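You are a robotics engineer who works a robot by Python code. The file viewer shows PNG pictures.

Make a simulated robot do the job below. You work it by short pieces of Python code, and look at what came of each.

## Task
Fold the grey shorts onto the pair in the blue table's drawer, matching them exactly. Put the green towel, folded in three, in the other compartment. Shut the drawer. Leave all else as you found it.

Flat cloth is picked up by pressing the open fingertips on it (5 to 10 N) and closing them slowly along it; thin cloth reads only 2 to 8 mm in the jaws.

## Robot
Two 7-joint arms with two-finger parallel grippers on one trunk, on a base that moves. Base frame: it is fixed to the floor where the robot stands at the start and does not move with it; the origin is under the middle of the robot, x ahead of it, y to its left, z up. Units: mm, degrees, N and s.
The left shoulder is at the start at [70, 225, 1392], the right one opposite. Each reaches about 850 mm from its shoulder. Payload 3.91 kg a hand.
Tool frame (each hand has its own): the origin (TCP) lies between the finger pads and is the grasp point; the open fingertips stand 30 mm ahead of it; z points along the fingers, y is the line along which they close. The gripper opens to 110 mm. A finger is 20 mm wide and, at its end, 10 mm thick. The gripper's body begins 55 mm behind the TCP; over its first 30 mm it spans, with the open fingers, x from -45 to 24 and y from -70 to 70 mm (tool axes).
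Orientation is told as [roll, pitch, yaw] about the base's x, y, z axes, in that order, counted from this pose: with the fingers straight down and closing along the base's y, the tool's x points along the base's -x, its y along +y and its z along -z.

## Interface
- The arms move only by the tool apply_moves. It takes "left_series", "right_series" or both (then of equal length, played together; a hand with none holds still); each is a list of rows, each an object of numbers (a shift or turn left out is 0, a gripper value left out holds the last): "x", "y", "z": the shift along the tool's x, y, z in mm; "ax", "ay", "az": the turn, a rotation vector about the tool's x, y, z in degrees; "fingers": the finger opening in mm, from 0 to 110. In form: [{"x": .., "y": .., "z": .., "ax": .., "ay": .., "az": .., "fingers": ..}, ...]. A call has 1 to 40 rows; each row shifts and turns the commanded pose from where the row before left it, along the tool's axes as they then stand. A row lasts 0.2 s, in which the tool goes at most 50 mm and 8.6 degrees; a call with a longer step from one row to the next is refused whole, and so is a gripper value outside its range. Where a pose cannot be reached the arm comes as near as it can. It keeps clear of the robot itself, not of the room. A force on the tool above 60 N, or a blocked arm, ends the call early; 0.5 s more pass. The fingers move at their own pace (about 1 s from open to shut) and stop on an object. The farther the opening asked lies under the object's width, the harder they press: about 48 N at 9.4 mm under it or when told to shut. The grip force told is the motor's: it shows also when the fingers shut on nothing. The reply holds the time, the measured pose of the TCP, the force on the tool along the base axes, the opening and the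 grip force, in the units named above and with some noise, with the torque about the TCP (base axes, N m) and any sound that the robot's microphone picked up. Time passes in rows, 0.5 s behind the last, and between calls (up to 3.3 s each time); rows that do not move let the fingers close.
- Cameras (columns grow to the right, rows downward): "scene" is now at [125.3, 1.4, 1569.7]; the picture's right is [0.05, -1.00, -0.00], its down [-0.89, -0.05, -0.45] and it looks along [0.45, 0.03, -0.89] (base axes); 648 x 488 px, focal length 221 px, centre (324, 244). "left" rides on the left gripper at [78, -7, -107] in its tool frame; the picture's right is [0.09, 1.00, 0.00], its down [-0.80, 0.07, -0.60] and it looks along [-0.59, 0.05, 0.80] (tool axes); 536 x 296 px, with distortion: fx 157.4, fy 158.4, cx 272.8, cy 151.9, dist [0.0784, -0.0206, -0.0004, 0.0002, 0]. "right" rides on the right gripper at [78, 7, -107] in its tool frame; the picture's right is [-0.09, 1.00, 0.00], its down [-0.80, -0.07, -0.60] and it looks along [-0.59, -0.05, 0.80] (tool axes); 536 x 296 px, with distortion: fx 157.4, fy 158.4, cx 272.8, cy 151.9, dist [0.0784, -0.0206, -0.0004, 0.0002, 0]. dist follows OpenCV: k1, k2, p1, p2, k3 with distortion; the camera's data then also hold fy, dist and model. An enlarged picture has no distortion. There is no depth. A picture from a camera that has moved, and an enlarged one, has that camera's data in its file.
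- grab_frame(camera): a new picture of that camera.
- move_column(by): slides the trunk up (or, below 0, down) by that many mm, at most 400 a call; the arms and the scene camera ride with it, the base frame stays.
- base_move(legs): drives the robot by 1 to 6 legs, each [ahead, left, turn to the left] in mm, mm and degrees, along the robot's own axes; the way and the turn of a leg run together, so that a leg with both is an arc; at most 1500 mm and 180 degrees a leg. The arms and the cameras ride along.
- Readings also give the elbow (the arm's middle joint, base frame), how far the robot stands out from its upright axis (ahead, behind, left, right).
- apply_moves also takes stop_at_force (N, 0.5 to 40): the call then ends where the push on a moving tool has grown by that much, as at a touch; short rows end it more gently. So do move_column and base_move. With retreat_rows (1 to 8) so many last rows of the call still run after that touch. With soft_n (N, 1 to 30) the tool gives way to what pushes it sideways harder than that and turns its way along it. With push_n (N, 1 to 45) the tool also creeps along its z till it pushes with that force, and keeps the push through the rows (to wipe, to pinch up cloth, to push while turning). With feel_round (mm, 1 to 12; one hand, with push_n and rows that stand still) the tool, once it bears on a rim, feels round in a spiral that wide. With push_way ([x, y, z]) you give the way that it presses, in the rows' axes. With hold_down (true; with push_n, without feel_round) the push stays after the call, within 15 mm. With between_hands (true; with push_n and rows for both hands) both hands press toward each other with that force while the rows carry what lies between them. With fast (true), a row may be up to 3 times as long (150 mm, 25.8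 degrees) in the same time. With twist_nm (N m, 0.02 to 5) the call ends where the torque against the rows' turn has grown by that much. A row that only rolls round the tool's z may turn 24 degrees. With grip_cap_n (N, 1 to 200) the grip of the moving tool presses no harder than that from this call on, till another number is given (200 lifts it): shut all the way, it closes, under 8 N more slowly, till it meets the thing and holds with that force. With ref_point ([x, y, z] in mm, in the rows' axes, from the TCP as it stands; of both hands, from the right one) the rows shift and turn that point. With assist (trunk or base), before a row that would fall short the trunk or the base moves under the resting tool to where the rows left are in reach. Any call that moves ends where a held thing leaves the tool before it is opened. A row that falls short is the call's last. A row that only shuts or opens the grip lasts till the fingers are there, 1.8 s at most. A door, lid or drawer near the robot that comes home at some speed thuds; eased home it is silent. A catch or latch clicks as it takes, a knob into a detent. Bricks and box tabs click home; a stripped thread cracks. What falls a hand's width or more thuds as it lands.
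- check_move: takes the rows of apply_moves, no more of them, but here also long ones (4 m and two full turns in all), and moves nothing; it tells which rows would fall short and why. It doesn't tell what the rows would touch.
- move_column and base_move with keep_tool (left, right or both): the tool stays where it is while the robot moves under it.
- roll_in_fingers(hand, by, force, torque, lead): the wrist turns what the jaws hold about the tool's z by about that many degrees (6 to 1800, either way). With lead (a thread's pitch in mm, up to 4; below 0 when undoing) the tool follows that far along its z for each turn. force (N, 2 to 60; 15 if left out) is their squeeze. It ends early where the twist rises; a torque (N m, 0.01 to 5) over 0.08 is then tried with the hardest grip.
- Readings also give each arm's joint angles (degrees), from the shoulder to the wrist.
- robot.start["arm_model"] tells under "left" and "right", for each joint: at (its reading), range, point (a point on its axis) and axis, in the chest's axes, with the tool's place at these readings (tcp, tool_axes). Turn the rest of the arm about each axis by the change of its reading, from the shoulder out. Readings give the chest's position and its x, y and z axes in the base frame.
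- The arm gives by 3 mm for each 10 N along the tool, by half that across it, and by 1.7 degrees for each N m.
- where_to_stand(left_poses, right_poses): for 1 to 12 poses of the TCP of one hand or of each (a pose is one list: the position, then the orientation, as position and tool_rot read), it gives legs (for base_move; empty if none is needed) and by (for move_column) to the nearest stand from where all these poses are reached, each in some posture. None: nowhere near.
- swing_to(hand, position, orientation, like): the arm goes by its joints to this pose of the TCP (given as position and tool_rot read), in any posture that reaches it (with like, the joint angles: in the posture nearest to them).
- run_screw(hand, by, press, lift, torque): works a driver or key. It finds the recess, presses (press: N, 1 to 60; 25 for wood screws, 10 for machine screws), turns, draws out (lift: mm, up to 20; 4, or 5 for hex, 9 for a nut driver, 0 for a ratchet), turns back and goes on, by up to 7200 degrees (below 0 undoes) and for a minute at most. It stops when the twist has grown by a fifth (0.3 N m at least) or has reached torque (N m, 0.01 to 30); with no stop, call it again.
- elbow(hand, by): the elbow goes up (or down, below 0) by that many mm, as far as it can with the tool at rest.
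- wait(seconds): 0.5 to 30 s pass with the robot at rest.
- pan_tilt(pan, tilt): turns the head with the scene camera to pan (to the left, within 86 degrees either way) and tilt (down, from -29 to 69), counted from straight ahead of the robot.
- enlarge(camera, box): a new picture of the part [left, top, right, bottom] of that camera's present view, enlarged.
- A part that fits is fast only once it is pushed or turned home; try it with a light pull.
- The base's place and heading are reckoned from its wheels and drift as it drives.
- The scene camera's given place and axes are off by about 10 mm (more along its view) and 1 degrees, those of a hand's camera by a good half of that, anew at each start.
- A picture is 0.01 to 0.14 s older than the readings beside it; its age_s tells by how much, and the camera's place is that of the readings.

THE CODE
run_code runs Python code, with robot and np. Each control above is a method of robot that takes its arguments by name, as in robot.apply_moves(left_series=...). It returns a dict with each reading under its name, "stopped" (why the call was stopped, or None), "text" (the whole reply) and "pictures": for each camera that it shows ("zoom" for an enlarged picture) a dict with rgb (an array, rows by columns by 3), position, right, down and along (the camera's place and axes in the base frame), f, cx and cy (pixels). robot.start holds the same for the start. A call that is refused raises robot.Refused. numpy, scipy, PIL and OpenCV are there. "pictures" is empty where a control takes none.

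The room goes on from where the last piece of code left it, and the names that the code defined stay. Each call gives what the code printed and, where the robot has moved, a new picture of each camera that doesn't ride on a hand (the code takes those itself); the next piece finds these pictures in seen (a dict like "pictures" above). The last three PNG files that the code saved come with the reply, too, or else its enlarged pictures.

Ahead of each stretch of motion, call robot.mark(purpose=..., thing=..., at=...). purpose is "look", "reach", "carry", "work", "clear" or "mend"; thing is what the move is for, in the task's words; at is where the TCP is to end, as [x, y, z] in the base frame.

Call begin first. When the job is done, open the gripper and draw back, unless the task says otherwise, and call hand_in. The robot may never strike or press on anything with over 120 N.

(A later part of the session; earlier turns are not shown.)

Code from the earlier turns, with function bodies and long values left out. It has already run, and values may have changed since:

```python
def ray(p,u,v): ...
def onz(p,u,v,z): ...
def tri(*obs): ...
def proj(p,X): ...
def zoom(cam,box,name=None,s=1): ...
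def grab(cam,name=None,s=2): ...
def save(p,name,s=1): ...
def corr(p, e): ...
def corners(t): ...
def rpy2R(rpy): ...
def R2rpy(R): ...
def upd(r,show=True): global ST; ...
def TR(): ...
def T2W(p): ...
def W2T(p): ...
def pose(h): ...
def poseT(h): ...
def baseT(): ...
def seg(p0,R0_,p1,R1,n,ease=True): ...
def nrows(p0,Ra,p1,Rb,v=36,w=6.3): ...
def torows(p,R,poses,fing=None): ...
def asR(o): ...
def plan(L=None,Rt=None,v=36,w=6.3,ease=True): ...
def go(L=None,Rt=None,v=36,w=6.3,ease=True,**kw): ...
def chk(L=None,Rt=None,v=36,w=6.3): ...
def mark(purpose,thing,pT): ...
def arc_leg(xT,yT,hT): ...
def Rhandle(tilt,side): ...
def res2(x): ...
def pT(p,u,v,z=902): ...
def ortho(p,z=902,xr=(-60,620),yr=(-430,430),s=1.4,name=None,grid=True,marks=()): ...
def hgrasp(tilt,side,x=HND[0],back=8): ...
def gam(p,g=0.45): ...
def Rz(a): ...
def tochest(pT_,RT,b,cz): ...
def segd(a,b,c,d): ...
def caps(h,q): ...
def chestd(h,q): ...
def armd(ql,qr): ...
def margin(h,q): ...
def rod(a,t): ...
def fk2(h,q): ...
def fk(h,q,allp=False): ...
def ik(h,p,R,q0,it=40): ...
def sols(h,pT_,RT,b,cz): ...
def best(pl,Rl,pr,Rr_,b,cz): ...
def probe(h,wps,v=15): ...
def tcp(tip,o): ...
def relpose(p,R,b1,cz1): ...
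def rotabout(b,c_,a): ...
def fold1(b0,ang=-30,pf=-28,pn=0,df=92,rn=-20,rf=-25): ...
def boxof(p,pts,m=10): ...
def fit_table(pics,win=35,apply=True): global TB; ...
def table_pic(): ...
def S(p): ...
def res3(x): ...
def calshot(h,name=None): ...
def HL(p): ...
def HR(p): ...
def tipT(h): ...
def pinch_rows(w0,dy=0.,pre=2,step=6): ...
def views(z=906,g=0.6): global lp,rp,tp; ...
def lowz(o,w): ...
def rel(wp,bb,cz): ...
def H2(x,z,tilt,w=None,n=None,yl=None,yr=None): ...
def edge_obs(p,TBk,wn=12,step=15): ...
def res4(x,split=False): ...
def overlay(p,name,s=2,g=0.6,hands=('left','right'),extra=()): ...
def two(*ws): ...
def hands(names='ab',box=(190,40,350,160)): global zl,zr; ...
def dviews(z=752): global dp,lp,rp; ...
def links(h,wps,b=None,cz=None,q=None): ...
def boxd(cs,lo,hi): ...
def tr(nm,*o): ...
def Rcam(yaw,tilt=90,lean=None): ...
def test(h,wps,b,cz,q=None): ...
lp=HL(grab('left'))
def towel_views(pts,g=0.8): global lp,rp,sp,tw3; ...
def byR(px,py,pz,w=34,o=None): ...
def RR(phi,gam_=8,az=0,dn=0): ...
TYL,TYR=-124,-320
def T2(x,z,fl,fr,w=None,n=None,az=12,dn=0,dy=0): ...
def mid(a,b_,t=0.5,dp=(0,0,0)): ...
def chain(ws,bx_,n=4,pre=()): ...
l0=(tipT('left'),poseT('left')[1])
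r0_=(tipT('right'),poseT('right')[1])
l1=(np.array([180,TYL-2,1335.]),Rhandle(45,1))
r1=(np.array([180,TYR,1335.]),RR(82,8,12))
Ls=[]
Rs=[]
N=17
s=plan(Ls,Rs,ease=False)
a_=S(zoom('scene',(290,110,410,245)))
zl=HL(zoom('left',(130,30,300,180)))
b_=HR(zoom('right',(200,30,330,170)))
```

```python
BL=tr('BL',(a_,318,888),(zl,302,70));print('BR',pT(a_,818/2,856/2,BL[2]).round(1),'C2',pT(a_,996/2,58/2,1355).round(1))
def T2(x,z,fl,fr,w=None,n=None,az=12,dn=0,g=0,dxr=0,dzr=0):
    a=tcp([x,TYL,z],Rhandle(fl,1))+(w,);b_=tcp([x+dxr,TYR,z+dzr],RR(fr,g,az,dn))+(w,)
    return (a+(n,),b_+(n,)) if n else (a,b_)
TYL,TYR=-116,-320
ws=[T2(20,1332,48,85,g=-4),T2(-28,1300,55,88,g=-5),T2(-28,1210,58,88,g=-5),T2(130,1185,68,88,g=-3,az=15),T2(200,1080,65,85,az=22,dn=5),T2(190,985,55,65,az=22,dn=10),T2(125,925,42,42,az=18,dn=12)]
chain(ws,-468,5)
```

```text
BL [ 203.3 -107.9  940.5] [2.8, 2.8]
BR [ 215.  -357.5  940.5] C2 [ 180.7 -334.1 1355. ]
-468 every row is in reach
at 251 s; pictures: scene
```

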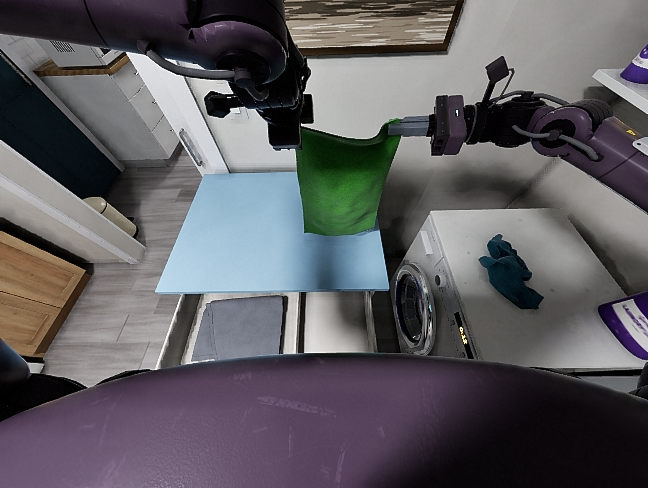

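```python
mark('carry','green towel (lay it out at the front edge)',T2(-28,1240,58,88)[1][0])
upd(robot.base_move(legs=[[-74,0,0]]),show=False);print(baseT())
ws=[T2(25,1332,48,85,None,4,g=-4),T2(-24,1318,54,88,None,3,g=-5),T2(-28,1240,58,88,None,4,g=-5)]
chk(*two(*ws))
go(*two(*ws),ease=False)
towel_views([[0,-60,1260],[0,-400,1260],[120,-80,900],[-80,-80,830],[-80,-390,830]])
tp=table_pic();fit_table([tp])
```

```text
[-464.56 -188.75   -0.61]
11 rows: every row is in reach
t 255.8 stopped: None | base [733.6, -802.6, 71.1] chest z 1404.0 out [480.0, 260.0, 410.0, 590.0]
   left T [ -37.7 -115.7 1263.3] rpy [31.8, 0.2, -18.4] F [-1.2, -0.9, -0.2] w 2.7 g 48.1 q [138.8, 25.1, -115.0, 132.7, -67.2, -0.2, 104.5]
   right T [ -28.4 -348.8 1234.8] rpy [159.3, 84.9, 129.2] F [2.4, -0.8, 3.3] w 2.7 g 47.9 q [42.5, 81.4, -73.1, 114.9, 11.2, 49.2, -114.5]
   >> left joints allow a turn about the tool's z of: [280.0, -70.0]
   >> right joints allow a turn about the tool's z of: [290.0, -60.0]
tips [ -21.9 -115.6 1237.8] [ -22.4 -319.5 1237.3]
fit [-0.87  1.8  -0.4 ] {'F': (50, -0.3), 'B': (34, -0.5), 'L': (28, 0.9), 'R': (37, 0.5)}
fit [ 0.05 -0.01  0.01] {'F': (49, -0.5), 'B': (34, -0.5), 'L': (28, 0.8), 'R': (37, 0.5)}
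base [-464.15 -193.31   -0.11]
at 257 s; pictures: scene, a.png, c.png
```

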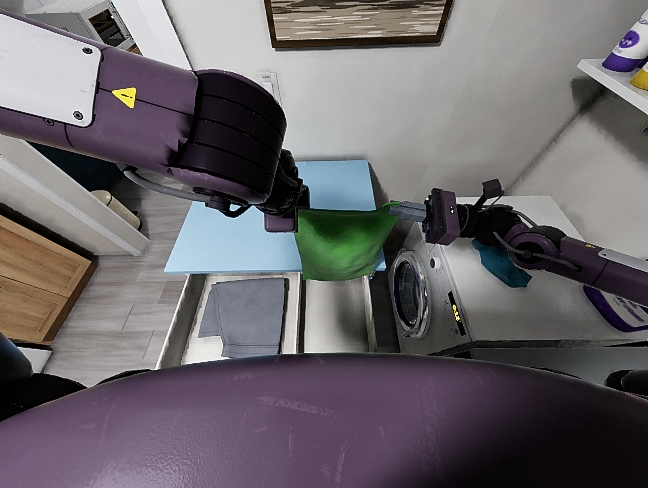

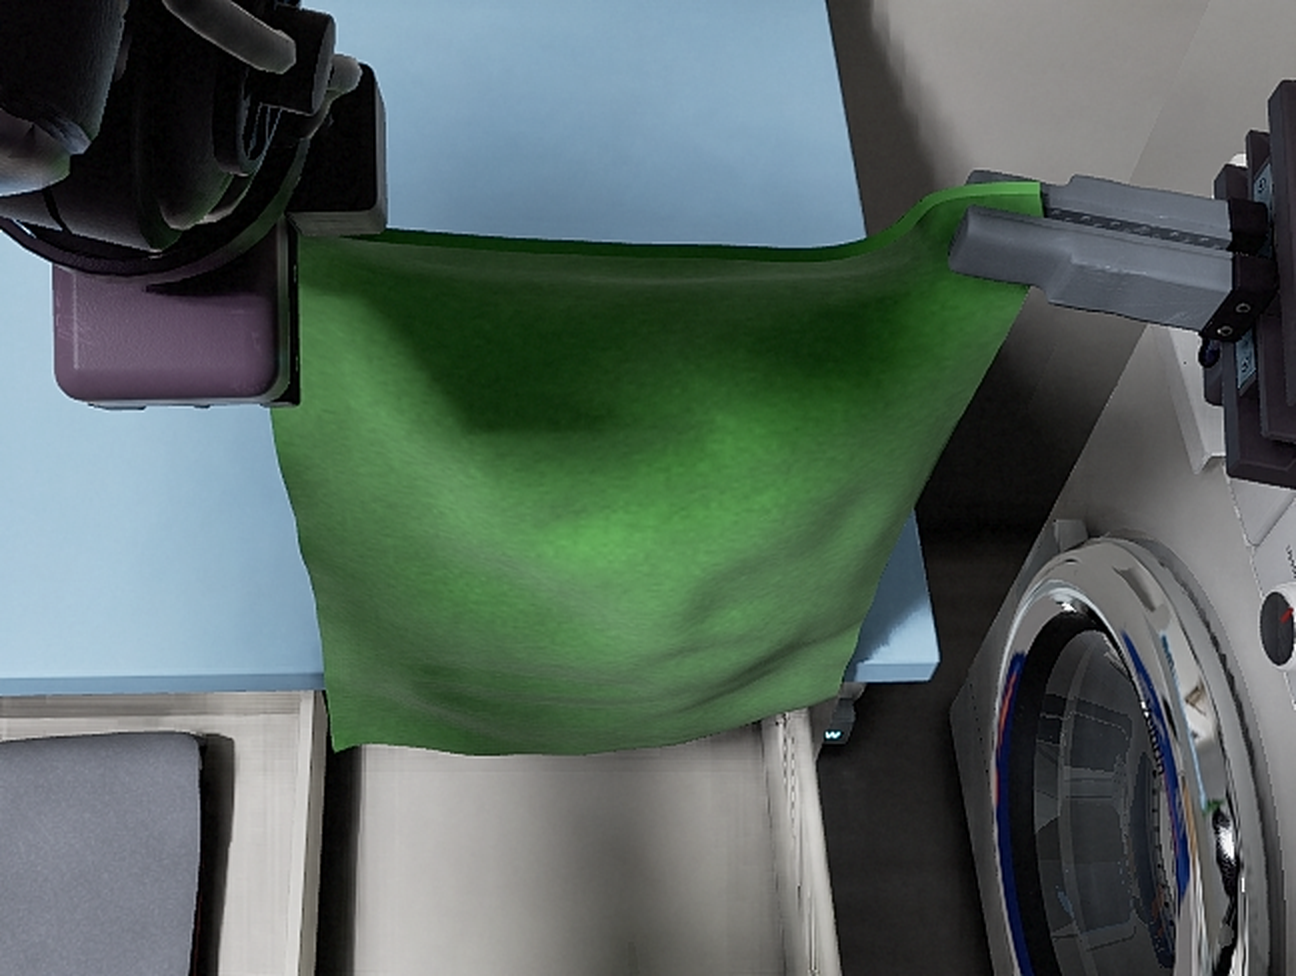

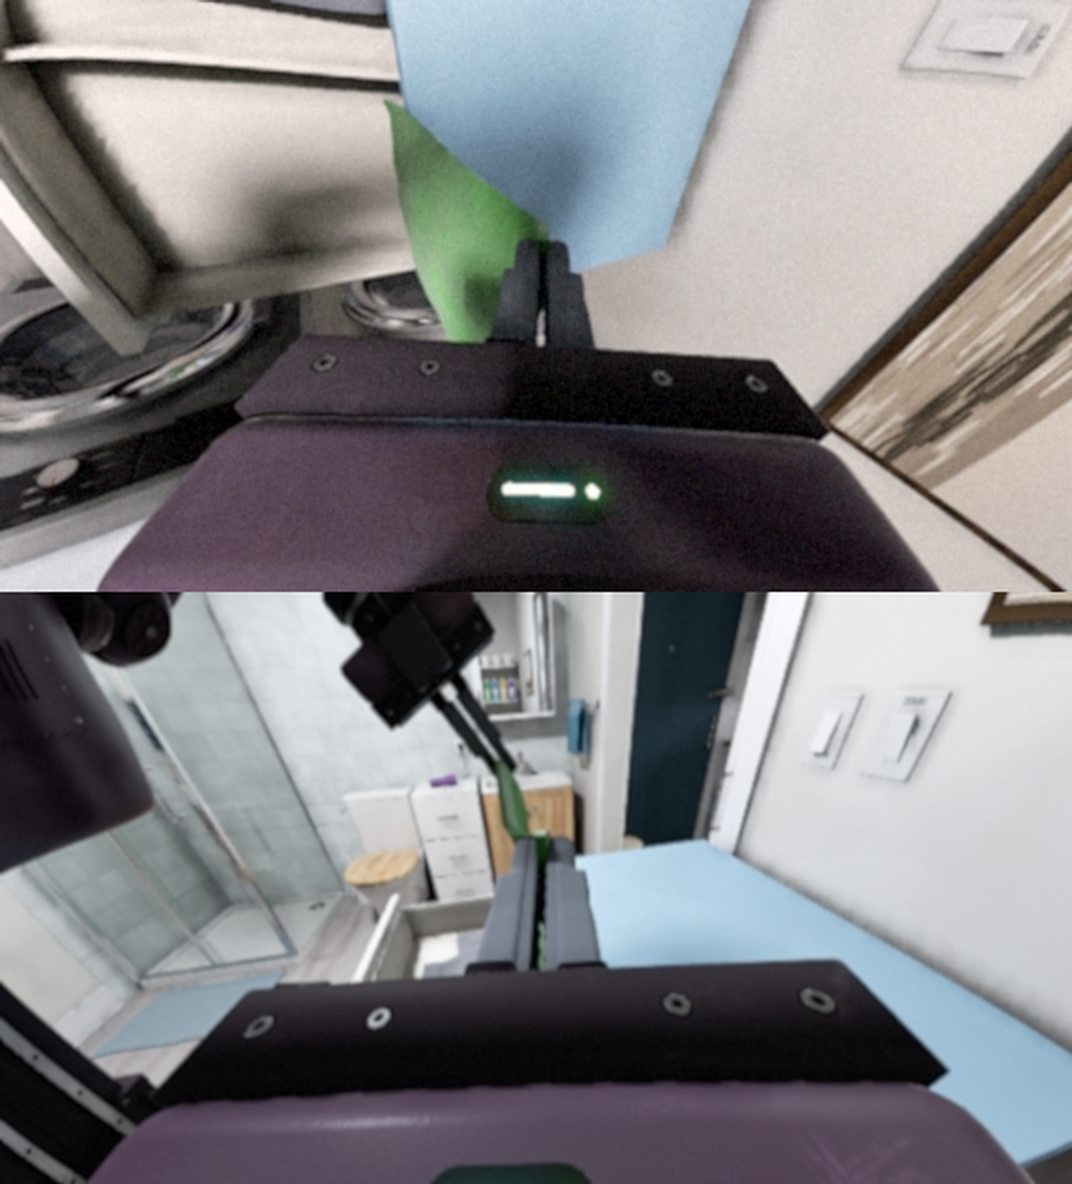

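```python
TYL,TYR=-114,-320
ws=[T2(45,1226,62,88,None,3,g=-4),T2(125,1188,68,90,None,3,g=-3,az=14),T2(165,1150,70,90,None,3,g=-2,az=16)]
chk(*two(*ws))
mark('work','green towel (lay it flat)',ws[-1][1][0])
go(*two(*ws),ease=False)
towel_views([[170,-60,1160],[170,-400,1160],[-80,-80,880],[-80,-390,880]])
_=ortho(gam(tw3,0.8),z=902,xr=(-100,330),yr=(-430,-30),s=2,name='b')
```

```text
9 rows: every row is in reach
t 259.5 stopped: None | base [733.6, -802.6, 71.1] chest z 1404.9 out [660.0, 260.0, 360.0, 510.0]
   left T [ 153.6 -114.5 1178.5] rpy [20.3, -0.4, -18.7] F [-0.3, 0.0, -1.2] w 2.7 g 47.7 q [117.5, 14.0, -127.9, 84.0, -54.2, 10.4, 71.3]
   right T [ 155.9 -349.  1150.3] rpy [178.2, 87.8, 143.4] F [0.1, -0.9, 3.5] w 2.7 g 48.2 q [53.4, 48.5, -75.6, 69.0, -0.7, 57.0, -118.1]
   >> left joints allow a turn about the tool's z of: [250.0, -120.0]
   >> right joints allow a turn about the tool's z of: [350.0, -120.0]
tips [ 164.  -114.7 1150.4] [ 164.2 -320.2 1151.5]
at 261 s; pictures: scene, a.png, c.png, b.png
```

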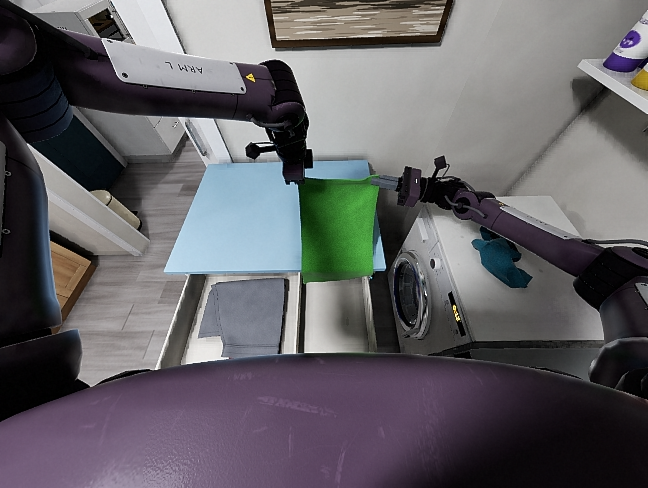

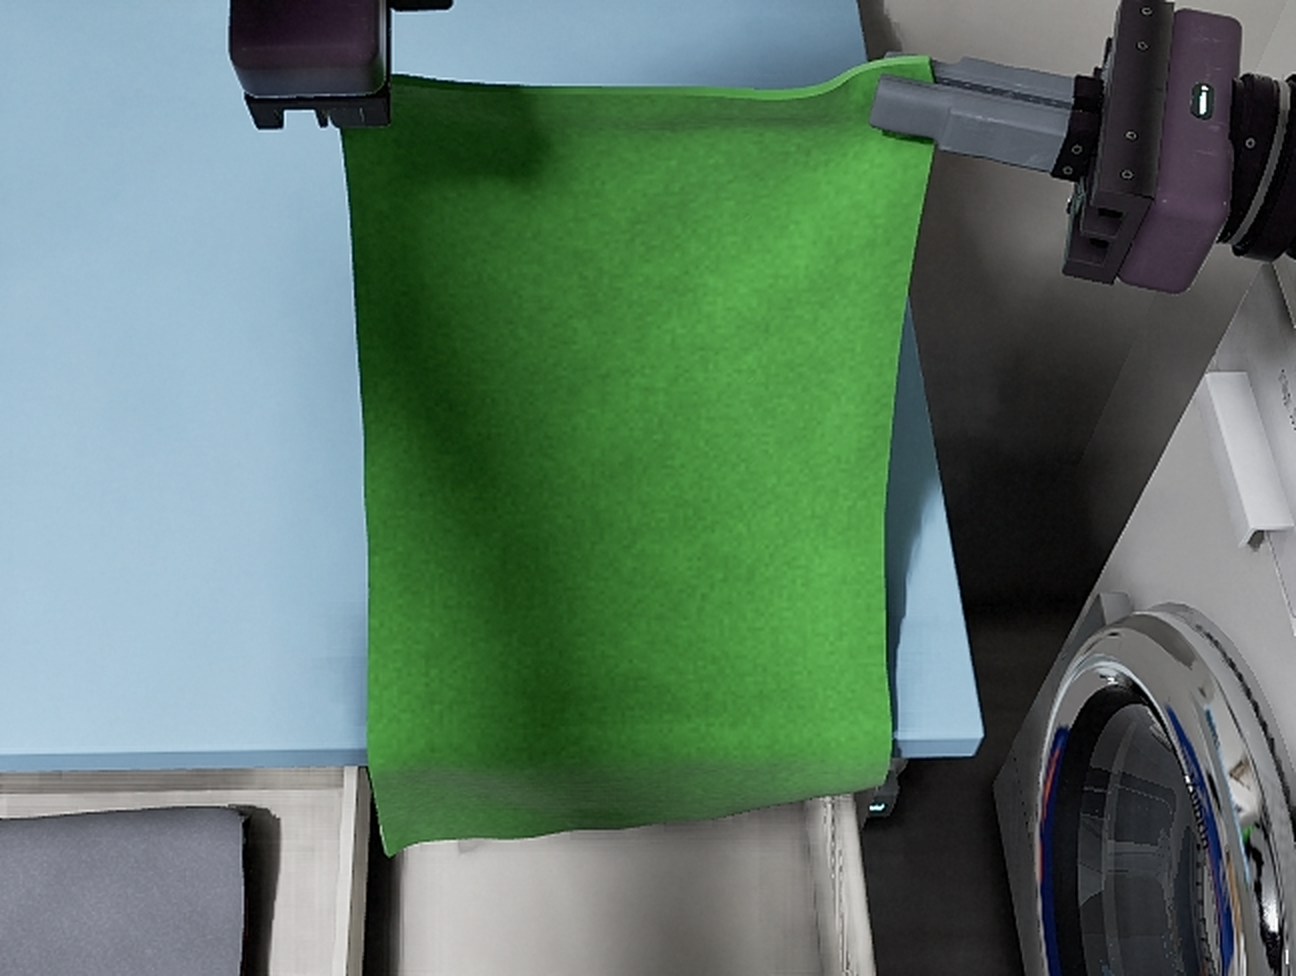

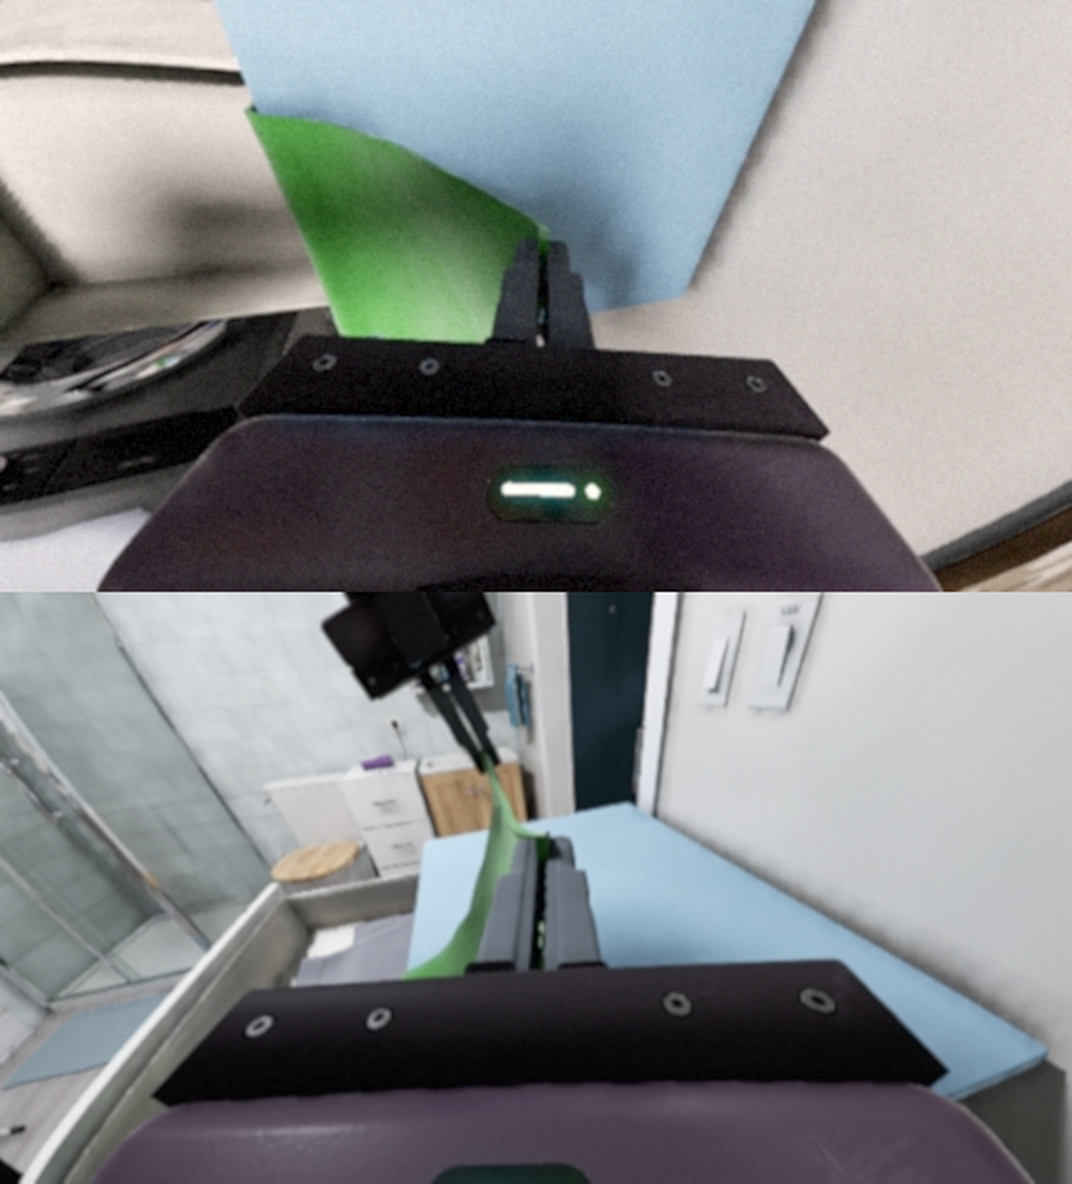

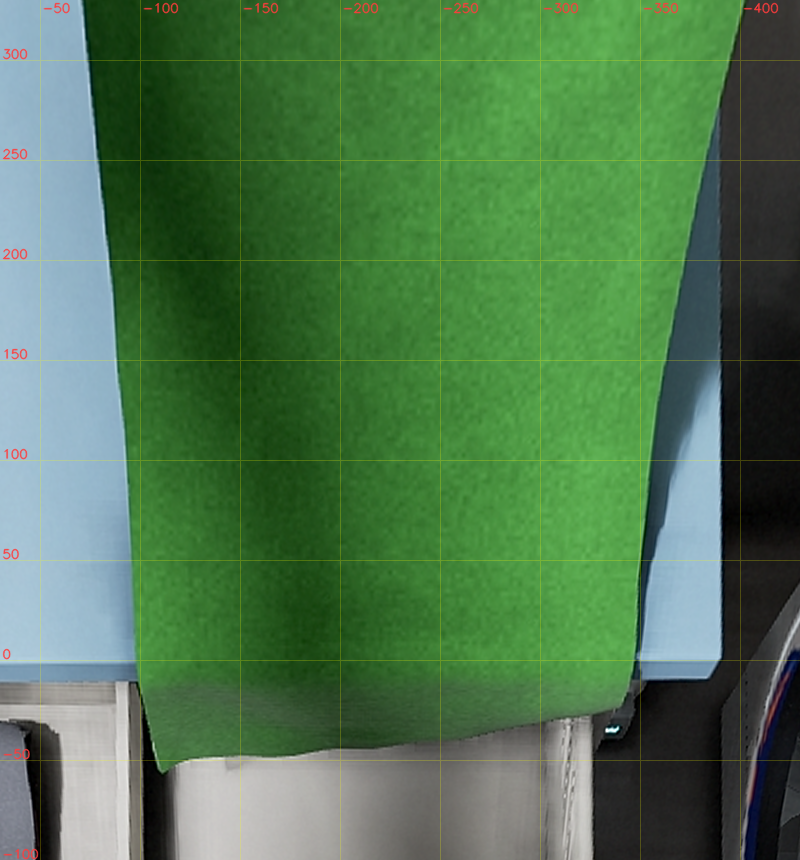

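```python
a_=S(zoom('scene',(295,255,385,300)));zl=HL(zoom('left',(100,30,230,110)))
save(gam(a_,0.7),'a',2);save(gam(zl,0.7),'b',2)
tr('L',(tw3,389,854),(lp,251,107))
for nm,u,v in(('L',389,854),('mid',640,828),('R',881,787)):
    o_,d_=ray(tw3,u/2,v/2);o_=W2T(o_);d_=TR().T@d_;print(nm,[(o_+d_*(x-o_[0])/d_[0]).round() for x in(-5,-15,-25,-35)])
```

```text
L [ -22.1 -106.2  825.7] [4.8, 4.8]
L [array([ -5., -96., 779.]), array([-15., -99., 804.]), array([ -25., -102.,  828.]), array([ -35., -105.,  853.])]
mid [array([  -5., -230.,  811.]), array([ -15., -229.,  835.]), array([ -25., -228.,  858.]), array([ -35., -227.,  882.])]
R [array([  -5., -348.,  859.]), array([ -15., -343.,  881.]), array([ -25., -339.,  903.]), array([ -35., -334.,  926.])]
at 261 s; pictures: a.png, b.png
```

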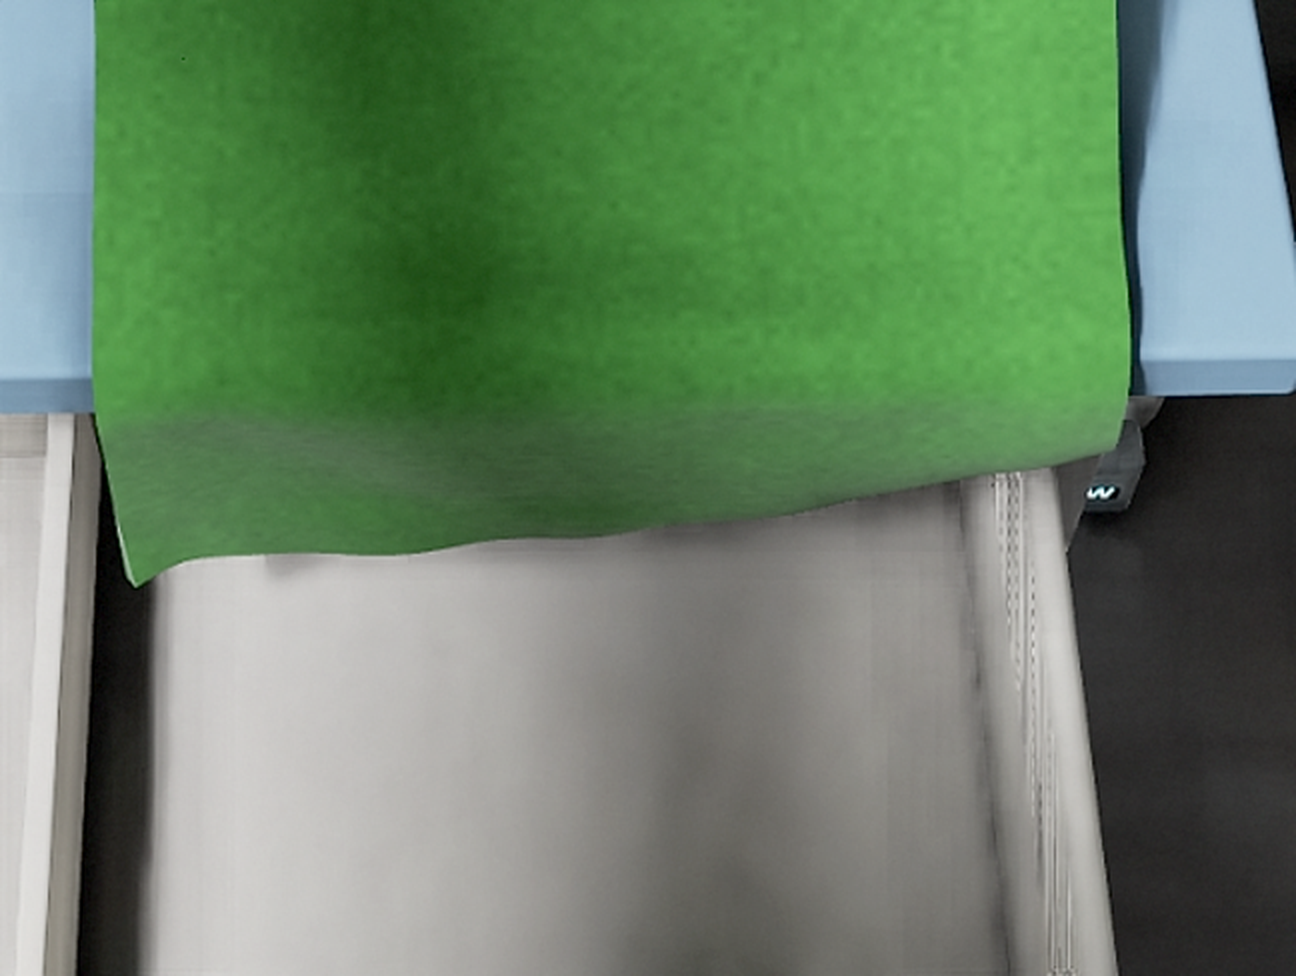

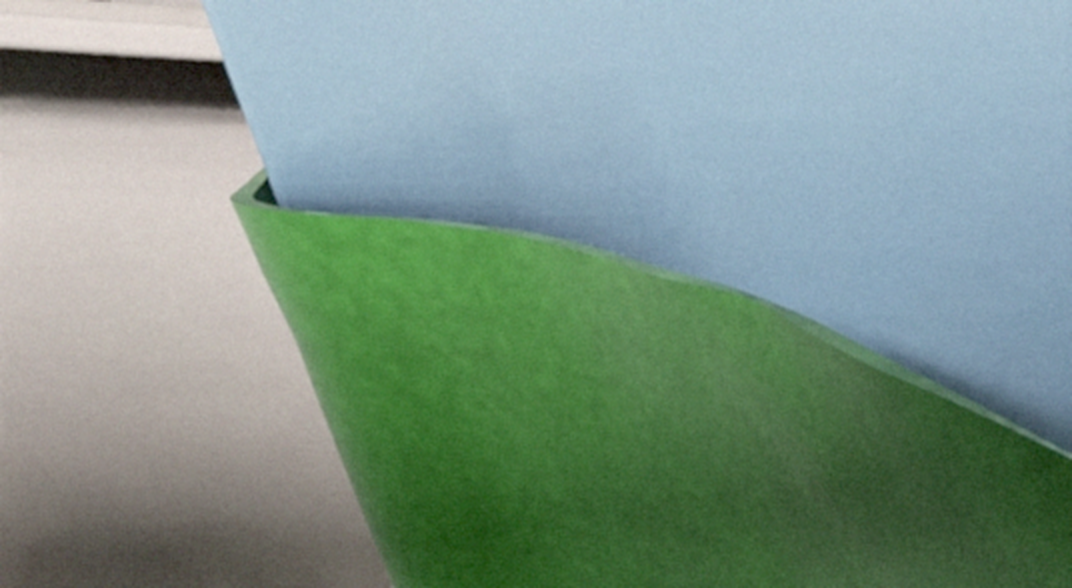

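```python
ws=[T2(188,1151,70,90,None,4,g=-2,az=17)]
go(*two(*ws))
def near():
    global a_,zl
    a_=S(zoom('scene',(290,225,390,300)));save(gam(a_,0.7),'a',2)
    lp=HL(grab('left'));uv=proj(lp,T2W([10,-100,900]))[0];zl=HL(zoom('left',(int(uv[0]-50),int(max(0,uv[1]-25)),int(uv[0]+80),int(max(0,uv[1]-25)+72))));save(gam(zl,0.7),'b',2)
    _=ortho(gam(a_,0.8),z=900,xr=(-80,150),yr=(-400,-50),s=3,name='c')
    print(tipT('left').round(1),tipT('right').round(1))
near()
```

```text
t 262.5 stopped: None | base [733.6, -802.6, 71.1] chest z 1404.4 out [680.0, 260.0, 350.0, 490.0]
   left T [ 179.1 -114.3 1178.7] rpy [19.9, 0.2, -18.7] F [-0.4, -1.5, -2.2] w 2.7 g 48.3 q [114.3, 11.8, -126.3, 75.6, -56.4, 12.1, 66.3]
   right T [ 179.5 -350.1 1148.5] rpy [-179.6, 88.2, 144.5] F [1.5, -0.3, 1.8] w 2.7 g 48.4 q [55.4, 44.8, -76.2, 63.0, -1.4, 58.1, -117.8]
   >> left joints allow a turn about the tool's z of: [250.0, -120.0]
   >> right joints allow a turn about the tool's z of: [350.0, -120.0]
[ 189.3 -114.1 1150.5] [ 188.3 -321.4 1149.4]
at 263 s; pictures: scene, a.png, b.png, c.png
```

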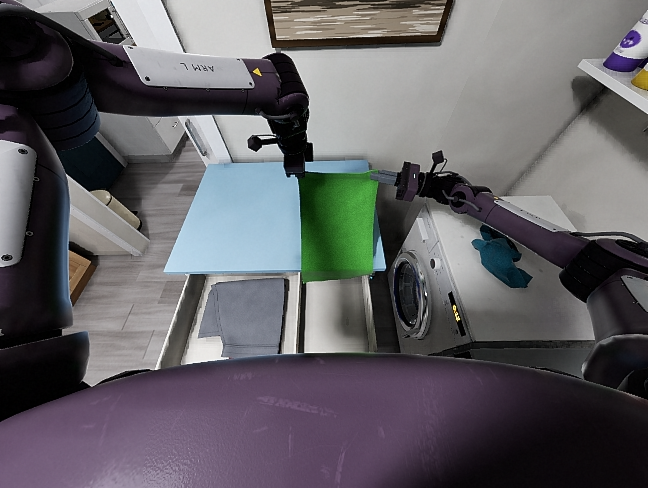

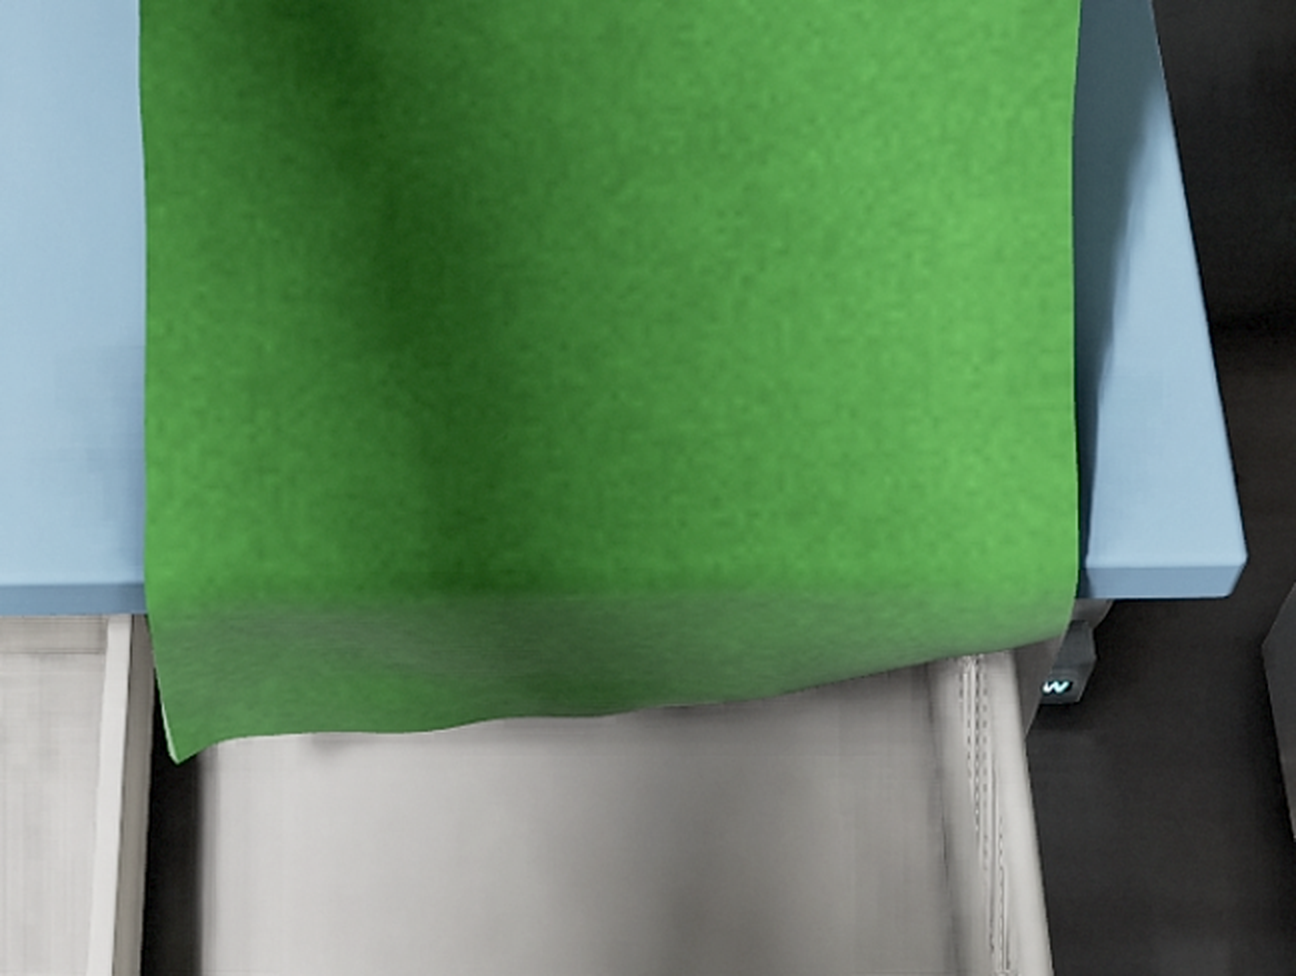

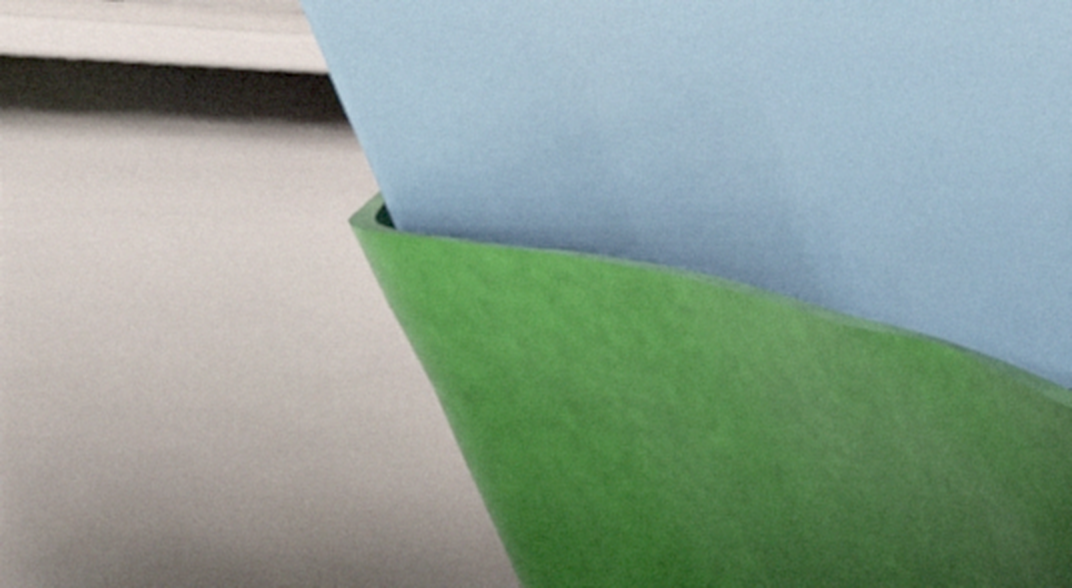

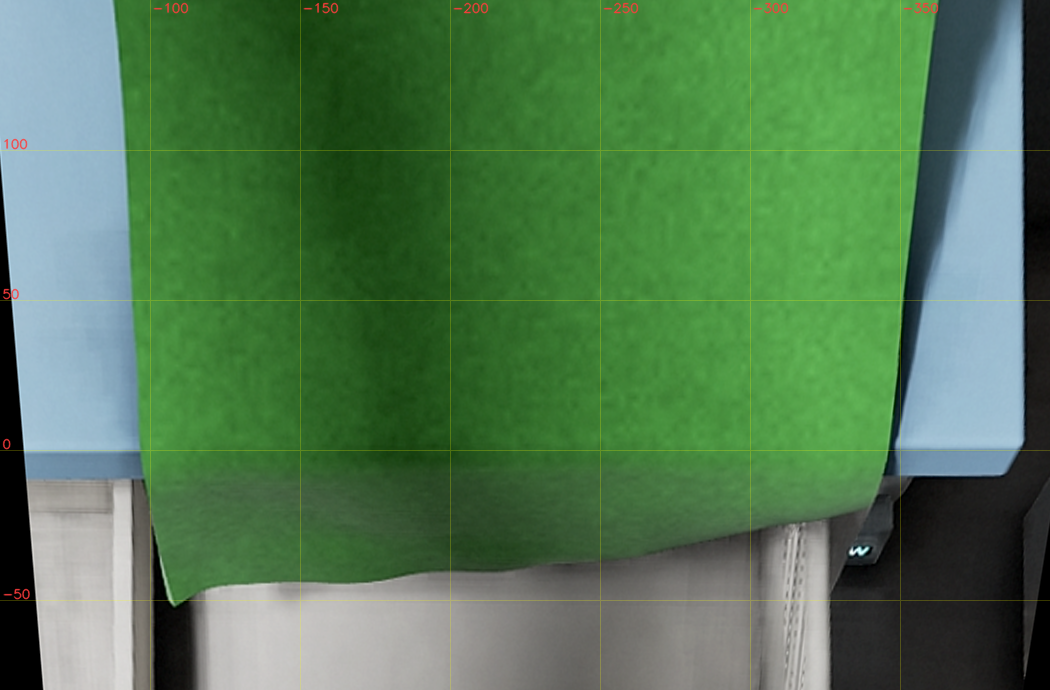

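```python
ws=[T2(208,1150,70,90,None,4,g=-2,az=19)]
go(*two(*ws));near()
```

```text
t 264.8 stopped: None | base [733.6, -802.6, 71.1] chest z 1404.4 out [700.0, 260.0, 340.0, 480.0]
   left T [ 197.4 -113.9 1178.1] rpy [19.9, 0.2, -18.7] F [-0.2, -1.8, -1.7] w 2.7 g 48.3 q [112.7, 9.6, -126.9, 69.8, -56.1, 14.2, 63.8]
   right T [ 198.3 -348.  1149.1] rpy [-175.1, 88.1, 147.3] F [-0.2, -0.5, 2.1] w 2.7 g 48.1 q [56.3, 42.0, -75.8, 59.0, -1.4, 57.6, -117.3]
   >> left joints allow a turn about the tool's z of: [250.0, -130.0]
   >> right joints allow a turn about the tool's z of: [360.0, -130.0]
[ 207.6 -113.8 1149.9] [ 207.9 -319.7 1150.1]
at 265 s; pictures: scene, a.png, b.png, c.png
```

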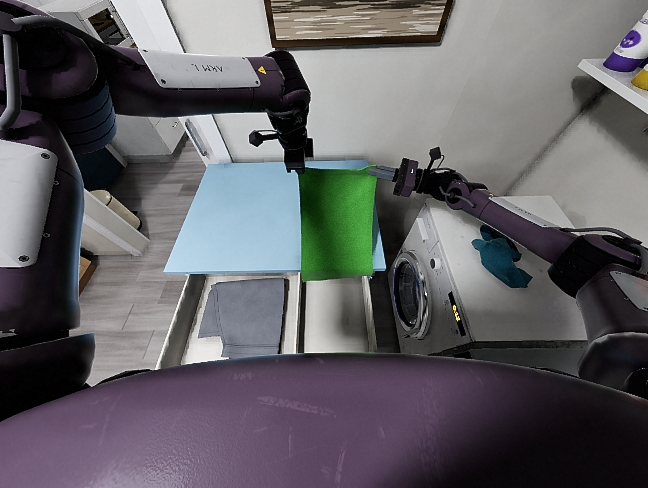

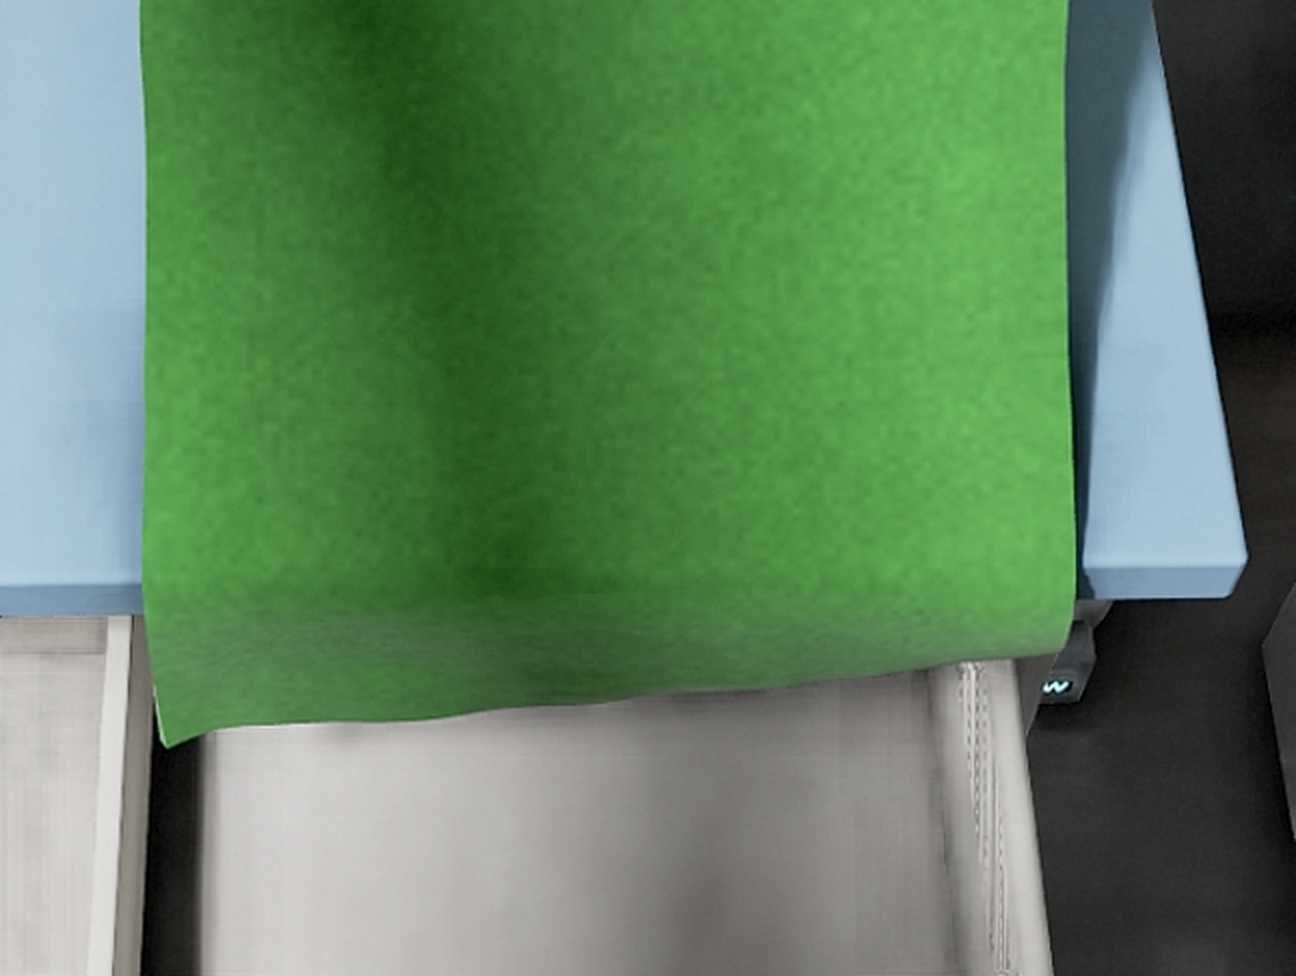

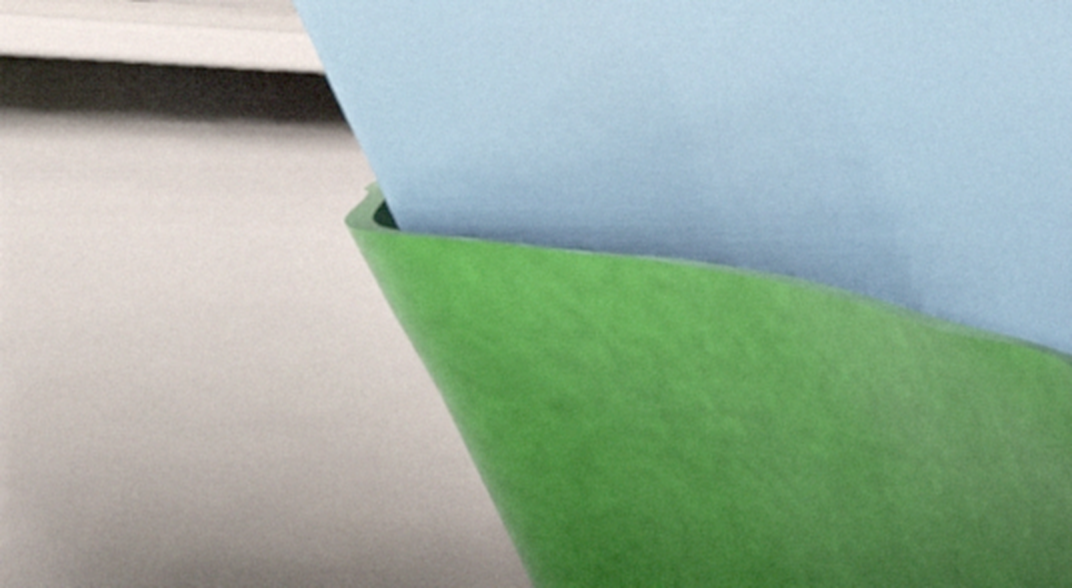

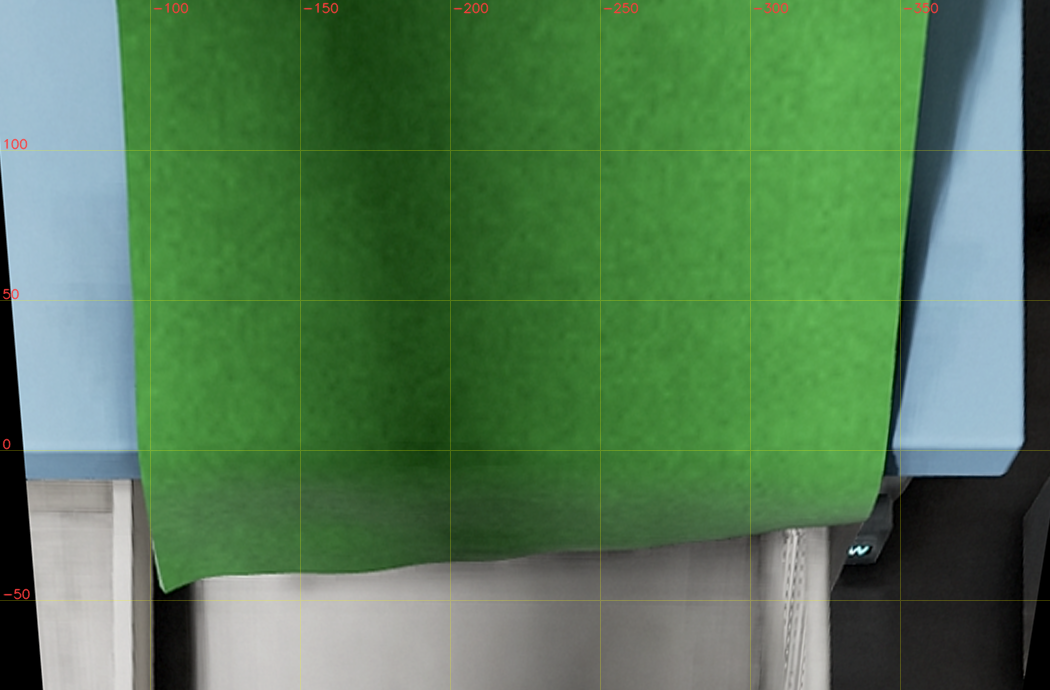

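```python
ws=[T2(218,1164,70,90,None,4,g=-2,az=20)]
go(*two(*ws));near()
```

```text
t 266.6 stopped: None | base [733.6, -802.6, 71.1] chest z 1404.4 out [710.0, 260.0, 330.0, 480.0]
   left T [ 207.  -114.4 1192.3] rpy [20.0, -0.3, -19.2] F [-0.7, -2.0, -1.6] w 2.7 g 47.7 q [113.3, 8.9, -126.7, 67.0, -56.6, 16.4, 61.8]
   right T [ 207.9 -348.2 1163. ] rpy [-173.6, 87.6, 147.5] F [0.1, -0.8, 0.6] w 2.7 g 48.3 q [57.2, 41.9, -74.8, 59.2, -1.6, 56.3, -116.3]
   >> left joints allow a turn about the tool's z of: [250.0, -130.0]
   >> right joints allow a turn about the tool's z of: [360.0, -130.0]
[ 217.2 -114.6 1164.1] [ 218.2 -320.1 1164.2]
at 268 s; pictures: scene, a.png, b.png, c.png
```

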